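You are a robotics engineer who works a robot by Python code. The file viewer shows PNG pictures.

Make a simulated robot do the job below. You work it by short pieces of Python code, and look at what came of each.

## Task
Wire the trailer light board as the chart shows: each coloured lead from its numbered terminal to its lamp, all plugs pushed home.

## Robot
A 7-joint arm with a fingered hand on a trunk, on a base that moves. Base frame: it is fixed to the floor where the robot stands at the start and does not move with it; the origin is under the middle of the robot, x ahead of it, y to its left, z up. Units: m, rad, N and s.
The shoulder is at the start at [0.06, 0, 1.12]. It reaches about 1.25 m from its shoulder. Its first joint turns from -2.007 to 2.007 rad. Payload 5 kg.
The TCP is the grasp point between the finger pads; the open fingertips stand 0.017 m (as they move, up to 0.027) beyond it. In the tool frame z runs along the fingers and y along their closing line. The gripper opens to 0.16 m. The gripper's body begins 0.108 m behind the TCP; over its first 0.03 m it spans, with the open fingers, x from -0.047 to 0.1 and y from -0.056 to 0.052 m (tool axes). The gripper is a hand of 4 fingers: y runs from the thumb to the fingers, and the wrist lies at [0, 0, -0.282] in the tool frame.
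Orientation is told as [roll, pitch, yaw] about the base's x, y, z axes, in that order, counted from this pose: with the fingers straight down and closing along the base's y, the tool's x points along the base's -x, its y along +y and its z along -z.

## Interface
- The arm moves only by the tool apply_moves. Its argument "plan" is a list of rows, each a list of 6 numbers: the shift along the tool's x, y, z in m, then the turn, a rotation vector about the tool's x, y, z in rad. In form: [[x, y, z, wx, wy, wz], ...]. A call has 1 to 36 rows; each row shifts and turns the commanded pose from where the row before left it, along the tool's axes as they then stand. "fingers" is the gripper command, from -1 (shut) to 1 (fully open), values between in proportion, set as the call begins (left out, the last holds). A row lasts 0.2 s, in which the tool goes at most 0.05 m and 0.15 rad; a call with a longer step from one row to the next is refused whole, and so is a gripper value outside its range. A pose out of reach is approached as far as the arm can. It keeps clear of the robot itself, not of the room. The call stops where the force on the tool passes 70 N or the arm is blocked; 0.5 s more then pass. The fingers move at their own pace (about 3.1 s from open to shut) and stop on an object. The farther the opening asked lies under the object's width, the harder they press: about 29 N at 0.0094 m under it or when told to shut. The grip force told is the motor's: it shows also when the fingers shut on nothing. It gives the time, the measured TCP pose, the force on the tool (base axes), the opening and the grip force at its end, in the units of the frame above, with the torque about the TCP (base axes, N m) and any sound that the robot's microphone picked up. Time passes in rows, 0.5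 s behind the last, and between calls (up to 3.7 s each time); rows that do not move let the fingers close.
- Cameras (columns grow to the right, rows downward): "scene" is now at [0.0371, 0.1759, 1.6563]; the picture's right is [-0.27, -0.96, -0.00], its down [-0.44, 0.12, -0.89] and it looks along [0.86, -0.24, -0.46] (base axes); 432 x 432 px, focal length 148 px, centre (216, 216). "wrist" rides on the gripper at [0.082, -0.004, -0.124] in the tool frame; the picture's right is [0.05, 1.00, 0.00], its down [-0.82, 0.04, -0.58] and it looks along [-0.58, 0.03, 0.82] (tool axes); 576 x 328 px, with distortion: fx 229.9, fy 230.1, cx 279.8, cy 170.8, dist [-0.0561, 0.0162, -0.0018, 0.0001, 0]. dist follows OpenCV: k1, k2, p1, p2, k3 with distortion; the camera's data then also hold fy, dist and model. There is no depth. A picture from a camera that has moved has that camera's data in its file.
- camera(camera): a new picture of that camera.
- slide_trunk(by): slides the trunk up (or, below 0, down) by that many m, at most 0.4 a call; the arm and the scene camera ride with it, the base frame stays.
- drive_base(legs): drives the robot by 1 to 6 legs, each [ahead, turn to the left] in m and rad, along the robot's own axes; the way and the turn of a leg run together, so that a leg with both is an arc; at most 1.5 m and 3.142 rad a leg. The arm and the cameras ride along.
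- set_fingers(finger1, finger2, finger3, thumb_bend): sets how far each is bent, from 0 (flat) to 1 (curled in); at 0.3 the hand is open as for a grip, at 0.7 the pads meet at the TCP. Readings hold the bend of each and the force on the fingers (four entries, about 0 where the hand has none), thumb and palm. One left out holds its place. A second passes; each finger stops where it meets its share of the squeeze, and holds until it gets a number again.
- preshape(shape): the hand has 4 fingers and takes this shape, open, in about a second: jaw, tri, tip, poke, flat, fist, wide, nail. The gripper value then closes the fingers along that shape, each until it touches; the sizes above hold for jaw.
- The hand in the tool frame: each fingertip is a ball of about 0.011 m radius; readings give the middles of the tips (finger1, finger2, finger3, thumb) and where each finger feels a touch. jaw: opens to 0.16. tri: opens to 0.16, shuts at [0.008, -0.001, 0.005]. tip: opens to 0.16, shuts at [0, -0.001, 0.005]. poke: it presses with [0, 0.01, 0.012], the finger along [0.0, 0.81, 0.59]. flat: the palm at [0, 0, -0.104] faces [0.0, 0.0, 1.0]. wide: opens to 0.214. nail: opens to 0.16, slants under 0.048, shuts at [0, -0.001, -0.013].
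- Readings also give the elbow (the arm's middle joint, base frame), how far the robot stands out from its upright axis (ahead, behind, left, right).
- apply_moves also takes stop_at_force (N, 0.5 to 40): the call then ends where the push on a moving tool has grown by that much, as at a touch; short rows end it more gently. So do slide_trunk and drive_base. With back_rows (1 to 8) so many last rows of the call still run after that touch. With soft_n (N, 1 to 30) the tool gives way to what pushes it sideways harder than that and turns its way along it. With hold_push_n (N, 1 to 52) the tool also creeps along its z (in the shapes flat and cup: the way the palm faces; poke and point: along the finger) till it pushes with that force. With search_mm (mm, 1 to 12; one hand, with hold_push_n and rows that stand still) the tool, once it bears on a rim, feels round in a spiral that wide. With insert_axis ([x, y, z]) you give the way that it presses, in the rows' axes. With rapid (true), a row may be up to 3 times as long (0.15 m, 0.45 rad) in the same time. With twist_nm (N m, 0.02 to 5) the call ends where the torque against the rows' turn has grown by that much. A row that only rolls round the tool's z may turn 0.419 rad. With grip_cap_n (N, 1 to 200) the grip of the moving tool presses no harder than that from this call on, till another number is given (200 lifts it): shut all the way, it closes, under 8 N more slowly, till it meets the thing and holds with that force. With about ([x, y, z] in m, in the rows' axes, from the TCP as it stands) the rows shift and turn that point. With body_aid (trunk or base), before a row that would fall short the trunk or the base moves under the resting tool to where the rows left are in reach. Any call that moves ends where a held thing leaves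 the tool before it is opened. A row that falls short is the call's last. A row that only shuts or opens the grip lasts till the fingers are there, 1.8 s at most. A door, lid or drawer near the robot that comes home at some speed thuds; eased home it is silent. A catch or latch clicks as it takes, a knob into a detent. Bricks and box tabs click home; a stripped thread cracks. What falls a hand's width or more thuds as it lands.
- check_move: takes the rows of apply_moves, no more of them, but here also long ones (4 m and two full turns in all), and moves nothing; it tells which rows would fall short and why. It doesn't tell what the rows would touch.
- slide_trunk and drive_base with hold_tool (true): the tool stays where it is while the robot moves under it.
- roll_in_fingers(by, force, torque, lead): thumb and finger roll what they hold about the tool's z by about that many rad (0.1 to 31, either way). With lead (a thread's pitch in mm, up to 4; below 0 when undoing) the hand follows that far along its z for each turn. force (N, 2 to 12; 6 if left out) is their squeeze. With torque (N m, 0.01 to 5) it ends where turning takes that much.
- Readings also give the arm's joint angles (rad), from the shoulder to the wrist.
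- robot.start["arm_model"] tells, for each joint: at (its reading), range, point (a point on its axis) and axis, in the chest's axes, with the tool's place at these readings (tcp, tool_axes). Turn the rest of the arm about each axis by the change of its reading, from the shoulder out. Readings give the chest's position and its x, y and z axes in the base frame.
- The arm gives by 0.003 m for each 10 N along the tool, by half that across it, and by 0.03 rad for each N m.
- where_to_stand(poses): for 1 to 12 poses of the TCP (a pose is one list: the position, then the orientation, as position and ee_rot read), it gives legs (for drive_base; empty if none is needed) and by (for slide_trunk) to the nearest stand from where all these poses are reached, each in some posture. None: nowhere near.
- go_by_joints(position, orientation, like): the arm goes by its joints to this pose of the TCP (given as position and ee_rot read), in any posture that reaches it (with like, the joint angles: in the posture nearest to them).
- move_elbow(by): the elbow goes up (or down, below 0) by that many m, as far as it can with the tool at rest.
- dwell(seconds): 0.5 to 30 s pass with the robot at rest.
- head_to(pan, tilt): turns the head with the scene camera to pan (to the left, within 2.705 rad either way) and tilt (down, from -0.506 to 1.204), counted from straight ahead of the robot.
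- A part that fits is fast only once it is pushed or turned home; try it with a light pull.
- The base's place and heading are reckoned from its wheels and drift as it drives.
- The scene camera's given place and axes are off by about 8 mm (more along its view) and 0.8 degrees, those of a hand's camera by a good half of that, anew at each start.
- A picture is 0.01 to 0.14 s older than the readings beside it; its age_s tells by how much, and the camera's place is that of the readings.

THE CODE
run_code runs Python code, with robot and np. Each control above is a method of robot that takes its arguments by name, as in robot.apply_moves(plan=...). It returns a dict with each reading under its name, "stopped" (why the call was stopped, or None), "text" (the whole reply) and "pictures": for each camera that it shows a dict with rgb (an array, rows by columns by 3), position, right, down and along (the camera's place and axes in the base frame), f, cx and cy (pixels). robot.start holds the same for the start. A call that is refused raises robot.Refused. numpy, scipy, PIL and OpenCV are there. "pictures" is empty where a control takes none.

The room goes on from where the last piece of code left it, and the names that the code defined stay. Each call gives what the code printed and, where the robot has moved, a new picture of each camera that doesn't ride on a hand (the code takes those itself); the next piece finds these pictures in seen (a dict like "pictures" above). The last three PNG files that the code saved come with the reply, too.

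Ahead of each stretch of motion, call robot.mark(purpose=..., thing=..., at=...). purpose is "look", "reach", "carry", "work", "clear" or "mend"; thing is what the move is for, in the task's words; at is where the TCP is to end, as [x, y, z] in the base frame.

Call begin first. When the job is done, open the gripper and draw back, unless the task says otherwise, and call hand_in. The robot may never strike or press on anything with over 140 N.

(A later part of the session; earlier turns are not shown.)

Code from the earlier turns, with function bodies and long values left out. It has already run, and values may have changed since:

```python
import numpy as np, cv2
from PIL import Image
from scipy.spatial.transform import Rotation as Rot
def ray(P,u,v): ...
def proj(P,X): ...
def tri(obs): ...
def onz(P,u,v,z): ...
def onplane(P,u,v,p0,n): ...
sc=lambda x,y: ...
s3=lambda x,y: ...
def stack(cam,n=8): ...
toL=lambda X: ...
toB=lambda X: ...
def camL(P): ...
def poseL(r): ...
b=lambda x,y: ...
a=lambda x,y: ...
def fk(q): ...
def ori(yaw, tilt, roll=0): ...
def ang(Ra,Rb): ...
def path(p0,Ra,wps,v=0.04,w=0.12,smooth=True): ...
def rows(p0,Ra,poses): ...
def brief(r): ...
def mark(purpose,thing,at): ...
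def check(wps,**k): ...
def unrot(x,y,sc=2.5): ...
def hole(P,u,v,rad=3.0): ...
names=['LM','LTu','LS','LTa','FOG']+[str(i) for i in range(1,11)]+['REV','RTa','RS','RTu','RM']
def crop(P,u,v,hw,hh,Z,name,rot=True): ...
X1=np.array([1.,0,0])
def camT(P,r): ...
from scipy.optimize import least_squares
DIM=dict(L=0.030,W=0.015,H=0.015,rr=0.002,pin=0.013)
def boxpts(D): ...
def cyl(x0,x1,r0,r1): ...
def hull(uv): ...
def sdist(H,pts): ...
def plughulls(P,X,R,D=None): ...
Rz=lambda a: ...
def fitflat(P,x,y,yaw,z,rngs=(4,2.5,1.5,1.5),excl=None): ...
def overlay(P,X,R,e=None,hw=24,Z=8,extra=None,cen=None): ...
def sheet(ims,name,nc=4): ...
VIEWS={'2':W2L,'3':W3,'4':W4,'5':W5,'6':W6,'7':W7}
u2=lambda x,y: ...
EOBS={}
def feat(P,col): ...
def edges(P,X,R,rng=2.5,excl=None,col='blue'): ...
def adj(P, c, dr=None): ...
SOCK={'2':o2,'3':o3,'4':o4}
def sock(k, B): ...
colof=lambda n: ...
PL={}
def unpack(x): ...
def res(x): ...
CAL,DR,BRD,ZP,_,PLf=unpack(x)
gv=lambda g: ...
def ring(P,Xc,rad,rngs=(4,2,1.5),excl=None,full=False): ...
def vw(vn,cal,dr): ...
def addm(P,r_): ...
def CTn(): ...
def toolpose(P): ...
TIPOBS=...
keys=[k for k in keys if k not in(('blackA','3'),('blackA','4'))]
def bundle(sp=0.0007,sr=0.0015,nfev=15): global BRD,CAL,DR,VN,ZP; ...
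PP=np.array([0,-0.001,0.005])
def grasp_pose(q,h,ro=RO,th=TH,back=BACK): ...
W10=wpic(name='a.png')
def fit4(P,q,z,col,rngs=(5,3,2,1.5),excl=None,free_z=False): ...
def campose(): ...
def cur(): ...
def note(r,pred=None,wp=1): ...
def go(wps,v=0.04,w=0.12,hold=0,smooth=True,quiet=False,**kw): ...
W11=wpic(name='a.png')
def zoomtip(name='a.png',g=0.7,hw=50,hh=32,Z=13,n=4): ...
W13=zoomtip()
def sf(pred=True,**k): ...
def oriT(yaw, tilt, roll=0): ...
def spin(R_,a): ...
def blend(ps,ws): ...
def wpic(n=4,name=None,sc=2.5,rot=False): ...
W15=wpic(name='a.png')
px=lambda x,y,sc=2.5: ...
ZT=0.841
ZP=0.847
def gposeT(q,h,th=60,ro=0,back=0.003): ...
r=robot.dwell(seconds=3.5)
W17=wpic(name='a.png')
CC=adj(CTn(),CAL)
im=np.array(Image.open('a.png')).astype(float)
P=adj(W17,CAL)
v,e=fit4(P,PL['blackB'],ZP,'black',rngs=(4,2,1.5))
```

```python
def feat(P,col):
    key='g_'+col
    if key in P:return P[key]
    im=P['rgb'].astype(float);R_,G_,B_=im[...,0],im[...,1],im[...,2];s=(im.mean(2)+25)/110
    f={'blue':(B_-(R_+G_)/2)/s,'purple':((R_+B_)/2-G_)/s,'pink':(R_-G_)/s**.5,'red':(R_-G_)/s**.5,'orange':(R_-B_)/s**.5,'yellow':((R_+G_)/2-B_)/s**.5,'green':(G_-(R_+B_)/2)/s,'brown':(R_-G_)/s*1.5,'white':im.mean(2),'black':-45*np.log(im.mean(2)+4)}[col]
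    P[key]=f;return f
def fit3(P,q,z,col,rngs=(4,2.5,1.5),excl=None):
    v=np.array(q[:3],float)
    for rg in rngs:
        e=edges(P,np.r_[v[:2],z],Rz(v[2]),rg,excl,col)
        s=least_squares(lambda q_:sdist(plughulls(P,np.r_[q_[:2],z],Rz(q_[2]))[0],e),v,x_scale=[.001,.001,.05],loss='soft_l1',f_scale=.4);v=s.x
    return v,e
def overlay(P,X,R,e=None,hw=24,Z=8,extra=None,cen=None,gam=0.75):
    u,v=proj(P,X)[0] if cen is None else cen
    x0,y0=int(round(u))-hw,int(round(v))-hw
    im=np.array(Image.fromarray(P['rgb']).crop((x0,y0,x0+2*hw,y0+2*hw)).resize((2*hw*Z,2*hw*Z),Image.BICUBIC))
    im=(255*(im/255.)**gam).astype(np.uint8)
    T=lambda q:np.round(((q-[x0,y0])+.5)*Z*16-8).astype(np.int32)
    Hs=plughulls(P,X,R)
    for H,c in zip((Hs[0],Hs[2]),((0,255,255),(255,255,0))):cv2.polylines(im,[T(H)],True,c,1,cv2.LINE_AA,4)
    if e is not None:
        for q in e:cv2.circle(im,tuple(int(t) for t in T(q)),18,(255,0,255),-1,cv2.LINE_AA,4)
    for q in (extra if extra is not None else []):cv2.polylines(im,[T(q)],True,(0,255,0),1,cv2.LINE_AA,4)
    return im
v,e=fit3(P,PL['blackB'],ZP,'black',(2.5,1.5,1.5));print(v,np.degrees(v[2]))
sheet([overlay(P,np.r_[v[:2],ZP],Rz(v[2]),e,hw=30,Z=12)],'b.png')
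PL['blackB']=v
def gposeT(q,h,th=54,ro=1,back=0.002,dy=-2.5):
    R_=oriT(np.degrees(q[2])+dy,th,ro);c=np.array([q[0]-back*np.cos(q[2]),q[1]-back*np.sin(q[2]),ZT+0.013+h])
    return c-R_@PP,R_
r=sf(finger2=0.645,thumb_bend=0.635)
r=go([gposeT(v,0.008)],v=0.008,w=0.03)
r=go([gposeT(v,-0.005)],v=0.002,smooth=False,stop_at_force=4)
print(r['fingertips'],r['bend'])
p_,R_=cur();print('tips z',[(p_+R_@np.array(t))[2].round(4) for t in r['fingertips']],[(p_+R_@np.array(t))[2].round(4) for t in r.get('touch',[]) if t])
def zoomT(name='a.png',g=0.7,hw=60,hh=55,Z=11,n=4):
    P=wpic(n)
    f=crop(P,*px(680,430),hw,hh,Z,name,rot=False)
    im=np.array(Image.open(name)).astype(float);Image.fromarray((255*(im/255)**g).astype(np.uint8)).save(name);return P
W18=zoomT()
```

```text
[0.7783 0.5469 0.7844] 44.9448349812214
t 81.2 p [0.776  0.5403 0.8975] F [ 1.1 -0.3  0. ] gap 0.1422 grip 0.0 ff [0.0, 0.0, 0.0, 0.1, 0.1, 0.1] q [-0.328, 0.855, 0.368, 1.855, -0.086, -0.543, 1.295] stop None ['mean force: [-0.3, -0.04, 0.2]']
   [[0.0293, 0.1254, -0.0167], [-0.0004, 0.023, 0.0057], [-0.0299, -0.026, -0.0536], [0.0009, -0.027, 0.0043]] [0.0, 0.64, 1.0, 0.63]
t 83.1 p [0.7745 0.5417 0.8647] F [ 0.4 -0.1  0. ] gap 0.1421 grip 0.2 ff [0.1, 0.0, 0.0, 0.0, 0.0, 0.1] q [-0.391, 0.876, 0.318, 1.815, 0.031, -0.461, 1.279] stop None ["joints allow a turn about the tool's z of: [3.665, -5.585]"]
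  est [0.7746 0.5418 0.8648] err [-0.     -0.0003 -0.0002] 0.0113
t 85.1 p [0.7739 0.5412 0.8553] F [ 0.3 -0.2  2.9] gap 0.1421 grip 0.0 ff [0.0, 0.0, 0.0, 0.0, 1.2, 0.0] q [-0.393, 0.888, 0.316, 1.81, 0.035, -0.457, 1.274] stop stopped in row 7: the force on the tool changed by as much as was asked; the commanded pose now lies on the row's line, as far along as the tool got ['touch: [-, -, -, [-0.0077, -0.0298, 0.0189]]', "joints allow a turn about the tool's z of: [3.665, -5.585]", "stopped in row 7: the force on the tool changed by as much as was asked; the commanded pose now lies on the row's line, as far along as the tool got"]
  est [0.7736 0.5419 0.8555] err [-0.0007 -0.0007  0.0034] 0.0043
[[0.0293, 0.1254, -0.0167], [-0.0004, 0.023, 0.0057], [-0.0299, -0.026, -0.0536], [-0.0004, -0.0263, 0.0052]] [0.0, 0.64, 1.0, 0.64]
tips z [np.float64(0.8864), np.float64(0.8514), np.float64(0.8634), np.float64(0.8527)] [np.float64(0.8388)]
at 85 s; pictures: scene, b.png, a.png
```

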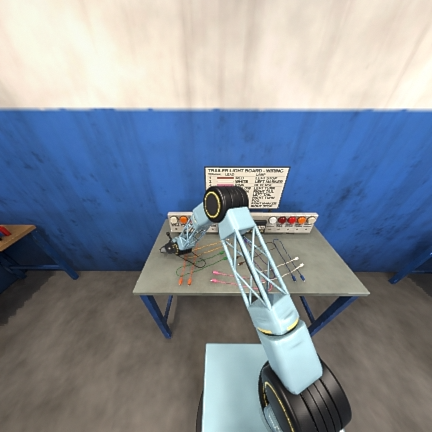

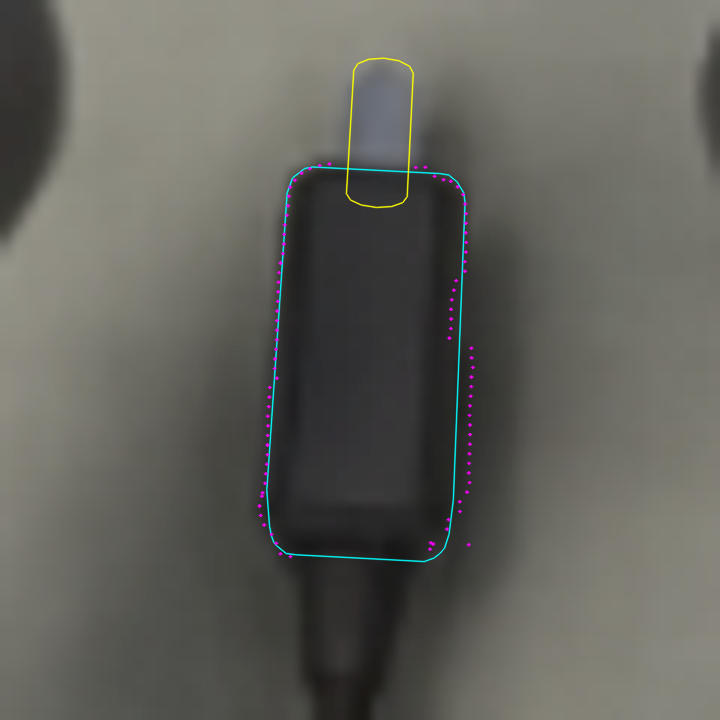

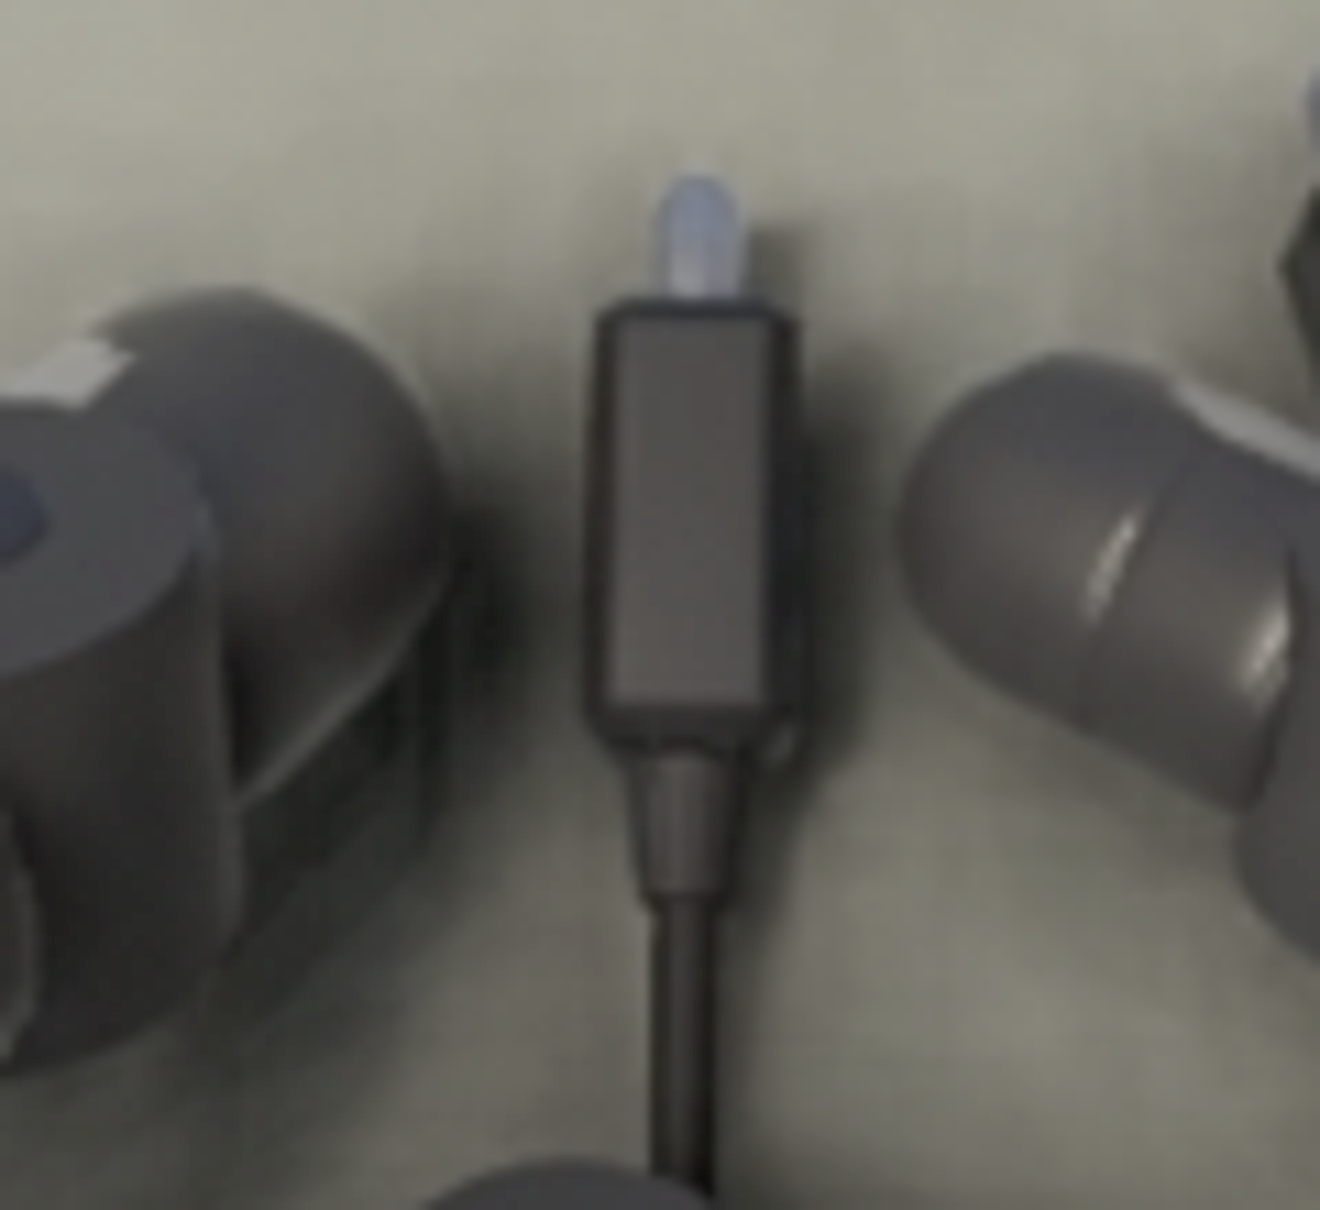

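```python
ZT=0.839;ZP=0.8452
p_,R_=cur();h=np.array([np.cos(v[2]),np.sin(v[2]),0])
r=go([(p_-0.005*h+[0,0,-0.001],R_)],v=0.003,smooth=False,grip_cap_n=8)
r=sf(finger2=0.72,thumb_bend=0.72)
r=go([cur()],hold=2);print(r['fingertips'],r['bend'])
W19=zoomT('a.png')
```

```text
t 86.0 p [0.7709 0.5395 0.8553] F [0.2 0.1 3.3] gap 0.1432 grip 1.1 ff [0.0, 1.6, 0.0, 0.0, 0.6, 0.0] q [-0.389, 0.885, 0.318, 1.822, 0.035, -0.468, 1.276] stop None ['touch: [-, [-0.0054, 0.0206, 0.0188], -, [-0.0078, -0.0302, 0.0183]]', "joints allow a turn about the tool's z of: [3.491, -5.585]"]
  est [0.7704 0.5389 0.8548] err [0.0008 0.0012 0.0008] 0.006
t 86.9 p [0.7704 0.5397 0.8556] F [-0.6  0.6  3.8] gap 0.1394 grip 1.4 ff [0.1, 0.0, 0.0, 0.0, 3.0, 0.0] q [-0.387, 0.885, 0.319, 1.824, 0.031, -0.469, 1.276] stop None ['mean force: [-0.79, 0.0, 3.95]', 'touch: [-, -, -, [-0.0068, -0.0277, 0.0193]]']
   [[0.0293, 0.1254, -0.0167], [-0.0005, 0.0179, 0.0061], [-0.0299, -0.026, -0.0536], [-0.0007, -0.0218, 0.0043]] [0.0, 0.66, 1.0, 0.66]
t 87.6 p [0.7704 0.5396 0.8556] F [-0.1  1.2  4.5] gap 0.1394 grip 1.6 ff [0.0, 0.0, 0.0, 0.0, 3.1, 0.0] q [-0.387, 0.885, 0.321, 1.824, 0.031, -0.469, 1.278] stop None ['mean force: [-1.18, 0.21, 4.11]', 'touch: [-, -, -, [-0.006, -0.0267, 0.0199]]', "joints allow a turn about the tool's z of: [3.491, -5.585]"]
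  est [0.7707 0.5393 0.8558] err [-0.0001  0.0005  0.0002] 0.0017
[[0.0293, 0.1254, -0.0167], [-0.0005, 0.0179, 0.0061], [-0.0299, -0.026, -0.0536], [-0.0007, -0.0218, 0.0043]] [0.0, 0.66, 1.0, 0.66]
at 88 s; pictures: scene, a.png
```

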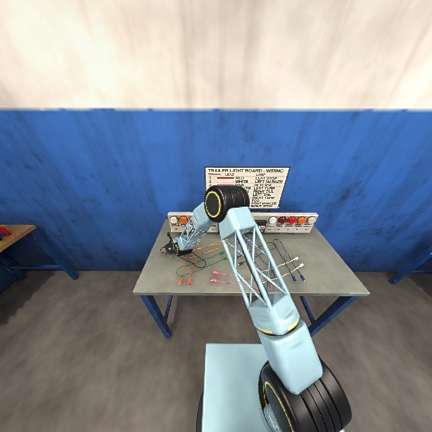

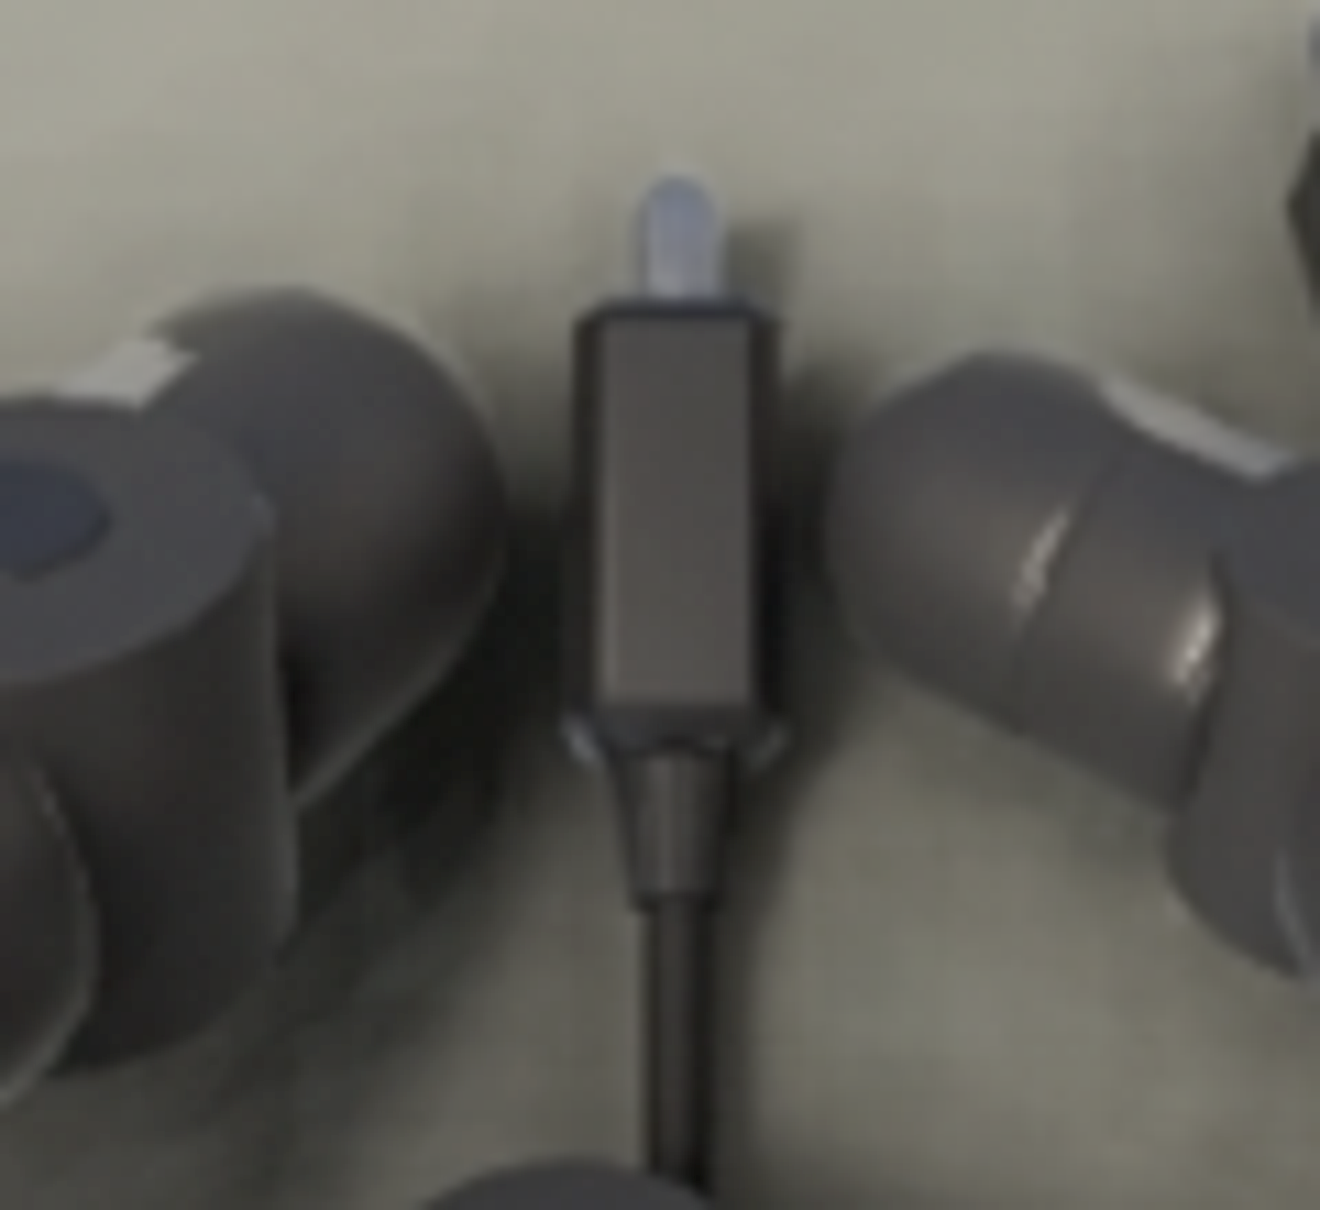

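```python
p_,R_=cur();p_=np.array([p_[0],p_[1],0.8552])
r=go([(p_+[0,0,0.004],R_),(p_-0.005*h+[0,0,0.004],R_),(p_-0.005*h+[0,0,0.0005],R_)],v=0.003,smooth=False,grip_cap_n=12)
r=sf(finger2=0.72,thumb_bend=0.72)
W19=zoomT('a.png')
```

```text
t 88.8 p [0.7661 0.5355 0.8563] F [ 0.4 -1.2  4. ] gap 0.1384 grip 1.8 ff [0.0, 0.0, 0.1, 0.0, 3.0, 0.1] q [-0.384, 0.88, 0.321, 1.838, 0.031, -0.478, 1.276] stop None ['touch: [-, -, -, [-0.0075, -0.0259, 0.0188]]', "joints allow a turn about the tool's z of: [3.491, -5.585]"]
  est [0.7666 0.5355 0.8562] err [-0.0011 -0.0002  0.0006] 0.0014
t 90.0 p [0.7659 0.5356 0.8565] F [-1.3  0.4  5. ] gap 0.134 grip 5.9 ff [0.0, 3.9, 0.0, 0.0, 7.5, 0.0] q [-0.382, 0.88, 0.323, 1.84, 0.03, -0.478, 1.276] stop None ['mean force: [-0.56, -0.7, 4.67]', 'touch: [-, [-0.0002, 0.0059, 0.0062], -, [-0.004, -0.0136, 0.0127]]']
   [[0.0293, 0.1254, -0.0167], [0.0, 0.0137, 0.0058], [-0.0299, -0.026, -0.0536], [0.0001, -0.0182, 0.0055]] [0.0, 0.68, 1.0, 0.68]
at 90 s; pictures: scene, a.png
```

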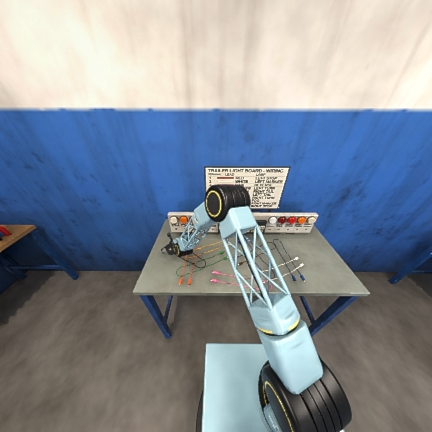

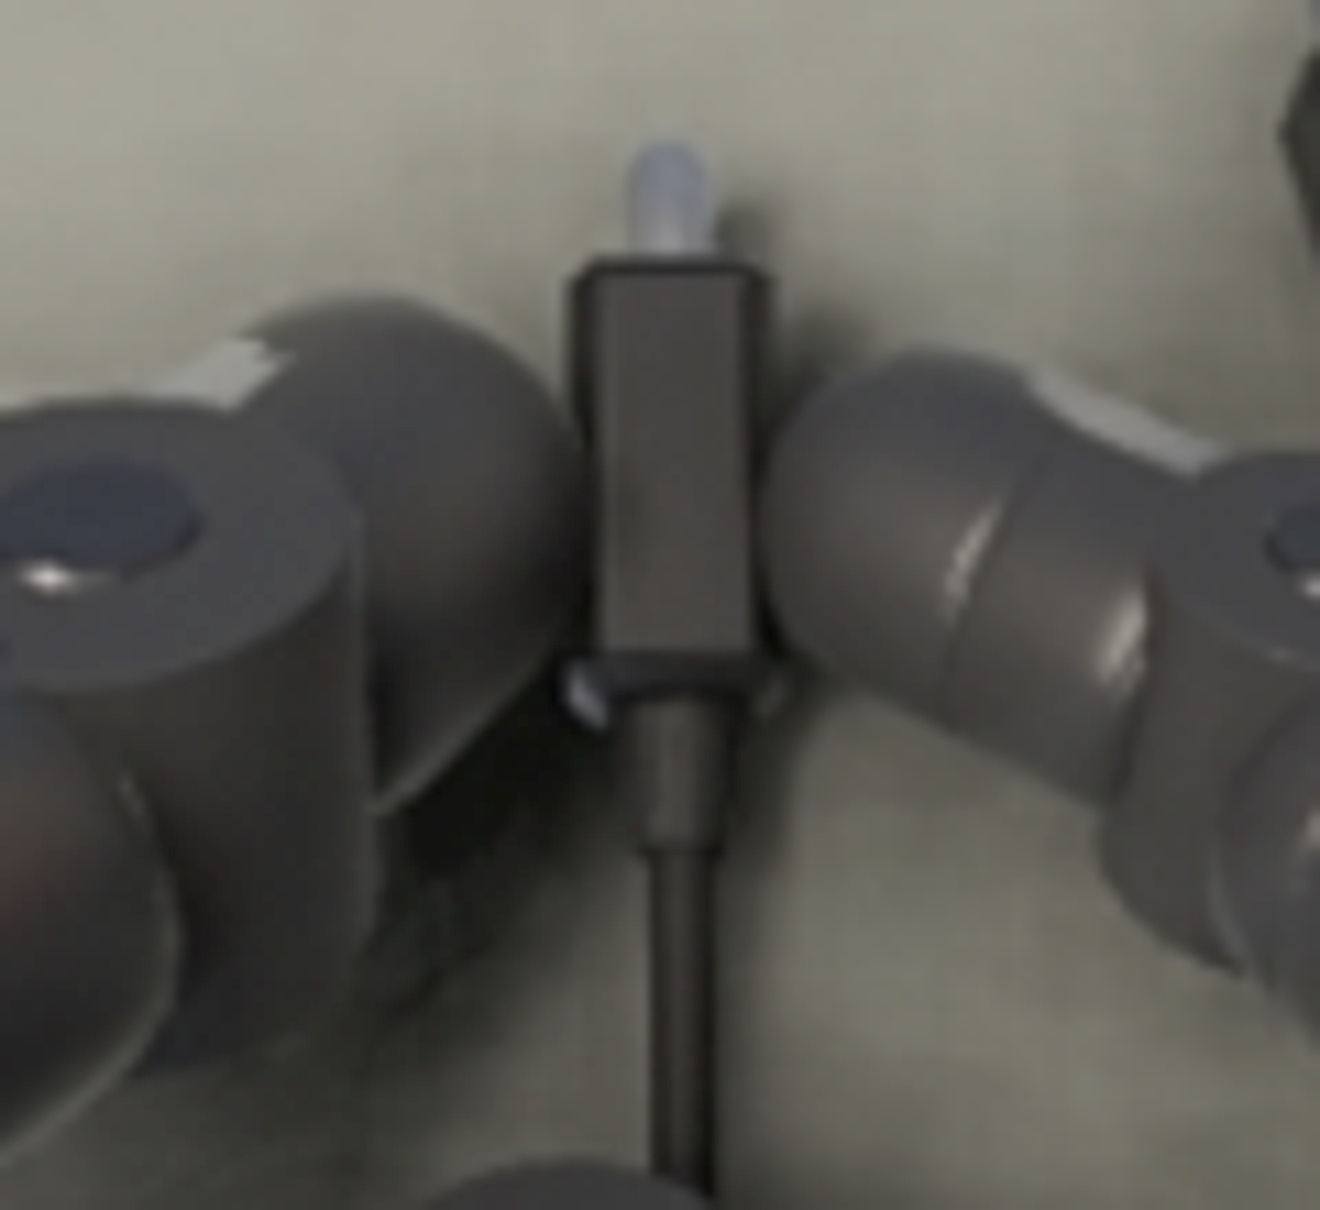

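```python
mark('carry','black lead',sock('LTa',BRD)-[0.02,0,0])
p_,R_=cur()
r=go([(p_+[0,0,0.045],R_)],v=0.008);print(r['fingertips'])
W20=zoomT('a.png')
```

```text
t 92.0 p [0.7664 0.5353 0.9016] F [ 0.6 -0.  -1.5] gap 0.1342 grip 4.2 ff [0.0, 4.5, 0.0, 0.0, 4.3, 0.0] q [-0.379, 0.805, 0.328, 1.854, 0.058, -0.421, 1.271] stop None ['touch: [-, [-0.0002, 0.0048, 0.0049], -, [-0.0004, -0.0074, 0.0061]]', "joints allow a turn about the tool's z of: [3.665, -6.109]"]
  est [0.7665 0.5355 0.9012] err [-0.     -0.0004  0.0004] 0.0015
[[0.0293, 0.1254, -0.0167], [-0.0002, 0.0134, 0.0049], [-0.0299, -0.026, -0.0536], [0.0001, -0.0182, 0.0055]]
at 92 s; pictures: scene, a.png
```

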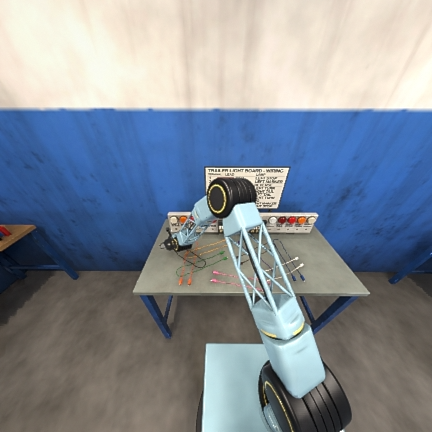

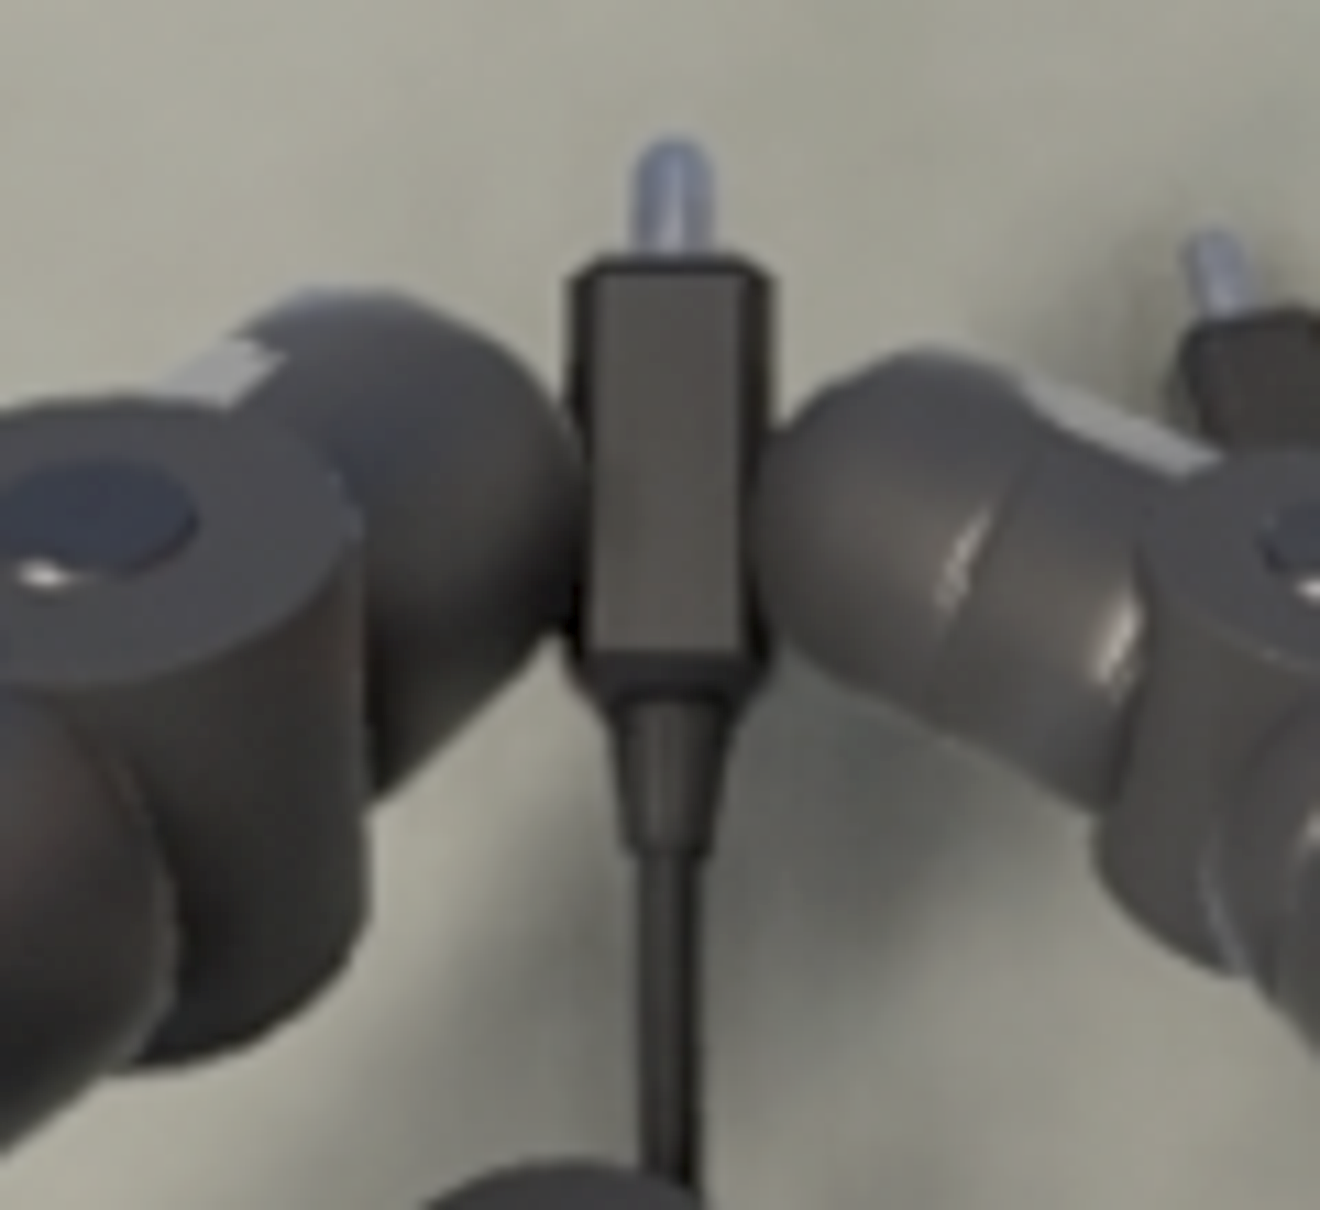

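```python
def fingmask(tips):
    # picture regions covered by the two pinching fingers
    cs=[(proj(CC,tips[1])[0],0.0112),(proj(CC,tips[3])[0],0.0132)]
    def f(pts):
        m=np.zeros(len(pts),bool)
        for c,rad in cs:m|=np.linalg.norm(pts-c,axis=1)<rad*230/0.152+2.5
        return m
    return f
def toTool(P):
    Q=dict(P);C=adj(CTn(),CAL)
    for k in('position','right','down','along'):Q[k]=C[k]
    return Q
tips=r['fingertips'];P=adj(W19,CAL)
X=onz(P,*crop(W19,*px(680,430),60,55,11,'tmp.jpg',rot=False)(672,490),ZP)
v,e=fit3(P,np.r_[X[:2],np.radians(44)],ZP,'black',(2.5,1.5,1.5),fingmask(tips));print(v,np.degrees(v[2]))
tp,tR=toolpose(W19);HX=tR.T@(np.r_[v[:2],ZP]-tp);HR=tR.T@Rz(v[2]);print(HX,HR)
sheet([overlay(P,np.r_[v[:2],ZP],Rz(v[2]),e,hw=36,Z=10),overlay(toTool(W20),HX,HR,None,hw=36,Z=10)],'b.png')
def plugpose(tipX,roll=0,yaw=0,pitch=0):
    # tool pose that puts the held plug's pin tip at tipX
    Rp=(Rot.from_euler('z',yaw+np.degrees(BRD[3]),degrees=True)*Rot.from_euler('y',-pitch,degrees=True)*Rot.from_euler('x',roll,degrees=True)).as_matrix()
    Rt=Rp@HR.T;return np.array(tipX)-Rt@(HX+HR[:,0]*(DIM['L']/2+DIM['pin'])),Rt
S=sock('LTa',BRD)+[0,0,-0.003]
g=plugpose(S-[0.022,0,0]);print(g[0])
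r=go([(np.array([0.80,0.41,0.915]),oriT(20,54)),g],v=0.03,w=0.09,hold=1)
W21=zoomT('a.png',hw=80,hh=70,Z=9)
```

```text
[0.7723 0.5444 0.7958] 45.595238126389795
[-0.003  -0.002   0.0144] [[ 0.5835 -0.0504  0.8105]
 [-0.0551 -0.9982 -0.0223]
 [ 0.8103 -0.0316 -0.5852]]
[0.8514 0.2957 0.9039]
t 94.6 p [0.8514 0.2961 0.9028] F [ 0.6 -0.8 -0.1] gap 0.1343 grip 4.3 ff [0.0, 4.4, 0.0, 0.0, 4.5, 0.0] q [-0.581, 0.749, -0.087, 1.909, 0.883, -0.529, 1.183] stop None ['touch: [-, [-0.0004, 0.0049, 0.0062], -, [-0.0016, -0.0079, 0.0067]]', "joints allow a turn about the tool's z of: [3.142, -6.283]"]
  est [0.8519 0.2957 0.9033] err [ 0.      0.0004 -0.0011] 0.0064
at 95 s; pictures: scene, b.png, a.png
```

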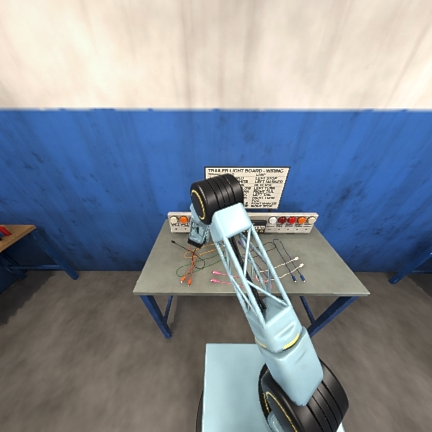

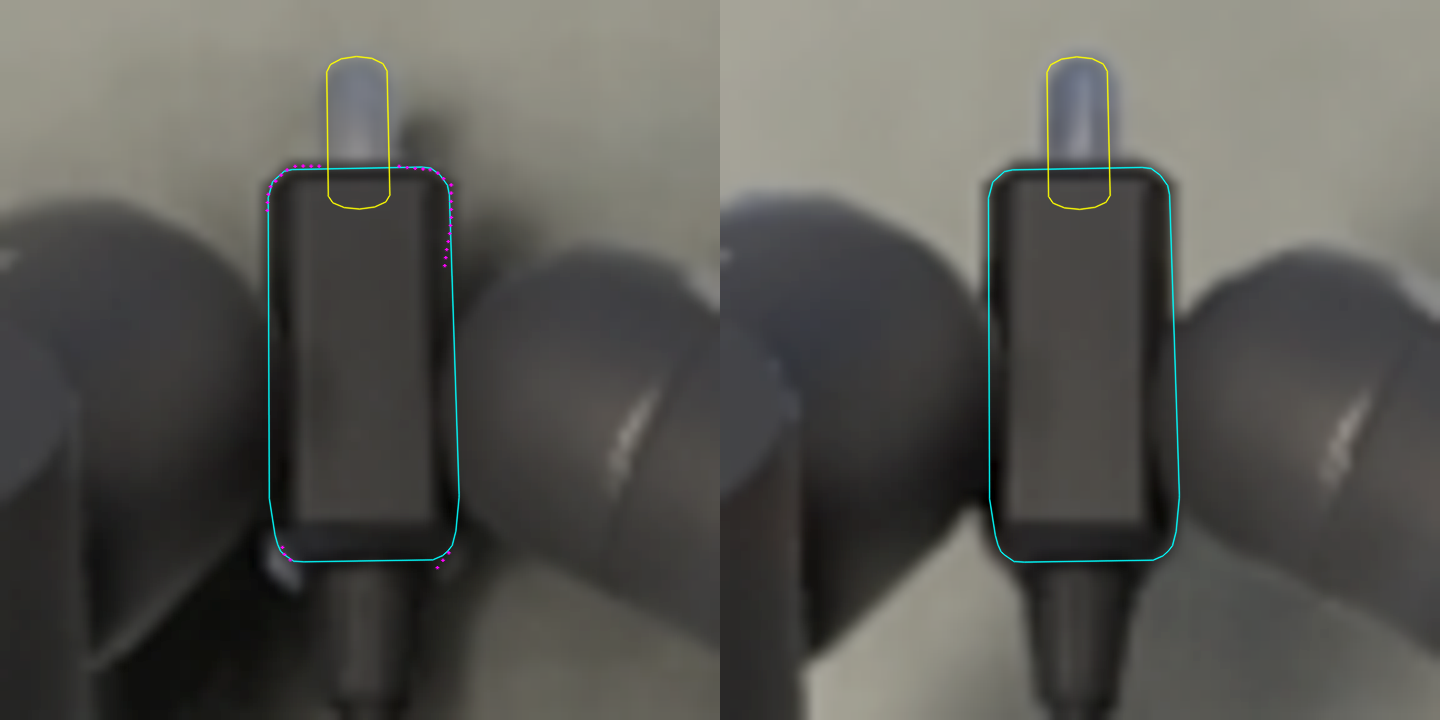

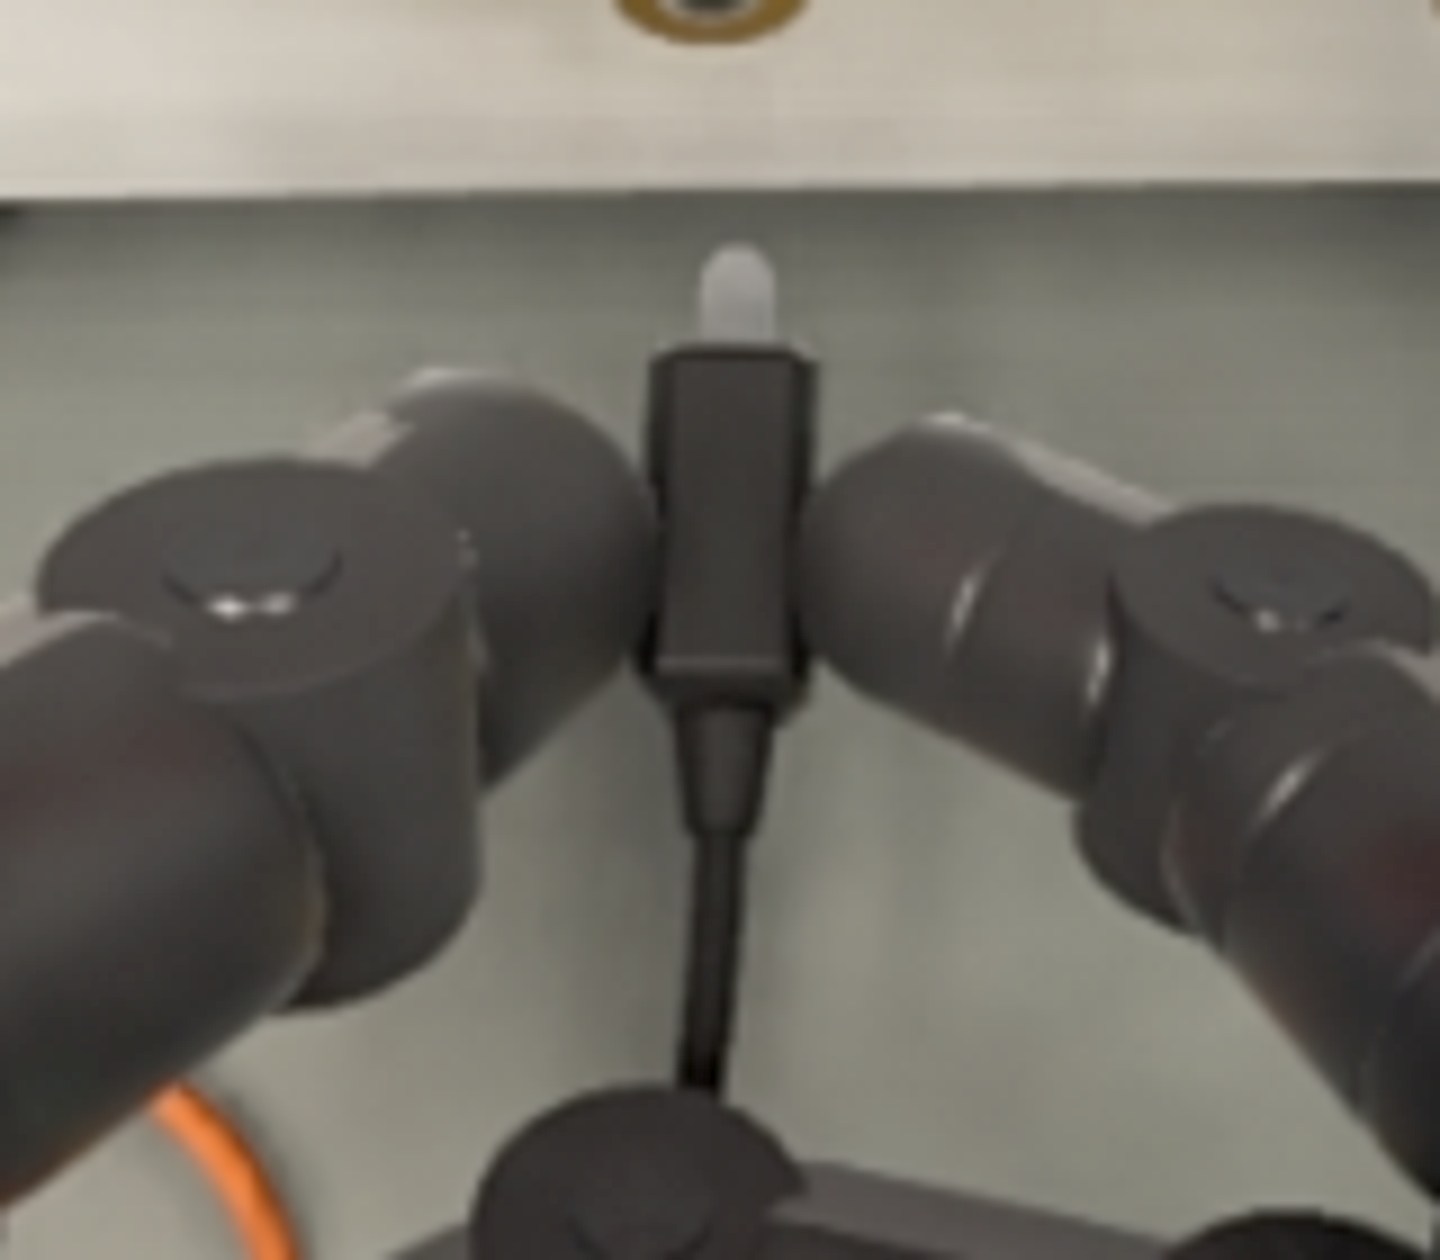

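```python
VIEWS.update({'10':W10,'11':W11,'13':W13,'15':W15,'17':W17,'21':W21})
EP={'2':0,'3':0,'4':0};EP.update({k:1 for k in('5','6','7','8','9','10','11','13')})
DR=np.r_[DR,0,0,0]
def vw(vn,cal,dr):
    e=EP.get(vn,2);return adj(VIEWS[vn],cal,None if e==2 else dr[3*e:3*e+3])
def findsocks(P,B=None,ks=None,rngs=(5,2.5,1.5),excl=None,minn=24):
    B=BRD if B is None else B;o={}
    for k in ks or names:
        X=sock(k,B)
        if (X-P['position'])@P['along']<0.05:continue
        c_=(X-P['position']);
        if np.hypot(c_@P['right'],c_@P['down'])/(c_@P['along'])>1.5:continue
        uv=proj(P,X)[0]
        if not(3<uv[0]<573 and 3<uv[1]<325):continue
        q=ring(P,X,0.0096 if k.isdigit() else 0.008,rngs,excl,full=True)
        if q is not None and q[2]>=minn and q[3]<0.45 and abs(q[1]/(0.0096 if k.isdigit() else 0.008)-1)<0.12:o[k]=q
    return o
for vn in('10','11','13','15','17','21'):
    P=vw(vn,CAL,DR);o=findsocks(P,rngs=(8,3,1.5));SOCK[vn]={k:q[0] for k,q in o.items()}
    print(vn,{k:((q[0]-proj(P,sock(k,BRD))[0]).round(1),round(q[1],4),q[2]) for k,q in o.items()})
PL['black2B']=PL['blackB'].copy();PL['blackB']=np.array([0.773,0.5477,0.912]);ims=[]
for n,vn,q0 in[('blackB','10',0),('blackA','10',0),('blackB','11',0),('black2B','15',0),('black2B','17',0)]:
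    P=vw(vn,CAL,DR);z=0.8494 if vn in('10','11') else 0.847
    v,e=fit3(P,PL[n],z,'black',(4,2.5,1.5));EOBS[n,vn]=e;ims.append(overlay(P,np.r_[v[:2],z],Rz(v[2]),e,hw=24,Z=7))
    if (n,vn) not in keys:keys.append((n,vn))
sheet(ims,'b.png',5)
TIPOBS=TIPOBS[:2]
fq=crop(W17,*px(700,520),95,75,8,'tmp.jpg',rot=False)
TIPOBS+=[(np.array([-0.0002,0.0258,0.0058]),np.array(fq(1050,262))),(np.array([-0.0002,-0.031,0.0041]),np.array(fq(325,245)))]
def bundle(sp=0.0007,sr=0.0015,nfev=15):
    global CAL,DR,BRD,ZPf,VN
    pn=sorted({k[0] for k in keys});vs=list(VIEWS);m=23;n0=m+3*len(pn)
    def res(x):
        cal,dr,B,zp=x[:6],x[6:12],x[12:19],x[19];D=dict(DIM,L=x[20],W=x[21],H=x[22]);bp=boxpts(D)
        V={vn:vw(vn,cal+x[n0+6*i:n0+6*i+6],dr) for i,vn in enumerate(vs)};out=[]
        for n,vn in keys:
            i=pn.index(n);q=x[m+3*i:m+3+3*i];out.append(0.2*sdist(hull(proj(V[vn],bp@Rz(q[2]).T+[q[0],q[1],zp])),EOBS[n,vn]))
        for vn,o in SOCK.items():
            for k,uv in o.items():out.append(proj(V[vn],sock(k,B))[0]-uv)
        C=adj(CTn(),cal)
        for X,uv in TIPOBS:out.append(0.25*(proj(C,X)[0]-uv))
        out+=[cal[:3]/0.004*0.25,cal[3:]/0.008*0.25,dr/([0.004,0.003,0.005]*2)*0.25,(x[n0:].reshape(-1,6)/([sp]*3+[sr]*3)).ravel()*0.25,[(zp-0.8455)/0.0007*0.25]]
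        return np.concatenate(out)
    x=np.r_[CAL,DR,BRD,ZP,DIM['L'],DIM['W'],DIM['H'],np.concatenate([PL[n] for n in pn]),np.zeros(6*len(vs))]
    s=least_squares(res,x,loss='soft_l1',f_scale=0.6,x_scale=0.002,max_nfev=nfev);x=s.x
    CAL,DR,BRD,ZPf=x[:6],x[6:12],x[12:19],x[19]
    for i,n in enumerate(pn):PL[n]=x[m+3*i:m+3+3*i].copy()
    VN=dict(zip(vs,x[n0:].reshape(-1,6)))
    print('cost',s.cost,'CAL',CAL,'DR',DR,'\nBRD',BRD,'ZP',ZPf,x[20:23])
    print([(proj(adj(CTn(),CAL),X)[0]-uv).round(1) for X,uv in TIPOBS])
    for k in VN:print(k,(VN[k]*1000).round(1))
bundle()
Image.fromarray(W21['rgb']).resize((1440,820),Image.BICUBIC).save('a.png')
```

```text
10 {'LTu': (array([-1.7,  0.4]), np.float64(0.0081), np.int64(35))}
11 {'LTu': (array([-0.8, -1. ]), np.float64(0.0081), np.int64(36))}
13 {'LM': (array([-0.4, -0.5]), np.float64(0.0079), np.int64(43)), 'LTu': (array([ 0.7, -0.3]), np.float64(0.0081), np.int64(44))}
15 {'LM': (array([ 1.6, -1.7]), np.float64(0.0081), np.int64(64)), 'LTu': (array([ 1.4, -2.2]), np.float64(0.008), np.int64(64))}
17 {'LM': (array([-0.1, -1.1]), np.float64(0.0079), np.int64(64))}
21 {'LTu': (array([ 0.3, -3.2]), np.float64(0.008), np.int64(64)), 'LS': (array([-0.4, -3.2]), np.float64(0.008), np.int64(64)), 'LTa': (array([-1. , -3.1]), np.float64(0.0081), np.int64(64)), 'FOG': (array([-1.6, -3. ]), np.float64(0.0081), np.int64(64)), '1': (array([-1.4, -2.8]), np.float64(0.0097), np.int64(64)), '2': (array([-1.5, -2.7]), np.float64(0.0097), np.int64(64))}
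cost 8.492857533145163 CAL [ 0.003  -0.0025  0.003   0.0037 -0.001   0.0035] DR [-0.0001  0.001  -0.0022  0.002  -0.0002  0.0004] 
BRD [ 0.9093  0.0078  0.8952  0.0013  0.0219  0.2201 -0.    ] ZP 0.847833545318788 [0.0262 0.0123 0.0114]
[array([-1.7, -0.5]), array([-1.2,  0.6]), array([-1.4,  0.1]), array([2.1, 0.2])]
2 [ 0.2  0.8  0.3 -0.8 -0.7 -0.8]
3 [-0.1 -0.4 -0.4  0.4 -0.4  0.4]
4 [ 0.  -0.2 -0.2  0.4 -1.2 -0.5]
5 [ 0.3 -0.4 -0.3  0.8  0.4 -0.3]
6 [ 0.5  0.4  0.1 -0.7  0.5  0.6]
7 [ 0.5  0.1  0.4 -0.5  1.9  0.4]
8 [-0.  -0.2 -0.1  0.1  0.1 -0.8]
9 [ 0.  -1.   0.5  1.   0.4 -0.2]
10 [ 0.2 -0.3  0.3  0.4  0.   1.1]
11 [ 0.1  0.4  0.  -0.2 -0.2  0.8]
13 [ 0.1 -0.2 -0.8 -0.1 -0.3  0.3]
15 [-0.6  0.4 -0.2 -0.3 -0.4  0.2]
17 [ 0.9 -0.4  0.2  0.4  0.8 -0.2]
21 [-0.   0.6 -0.3 -0.5  0.1 -0.5]
at 95 s; pictures: b.png, a.png
```

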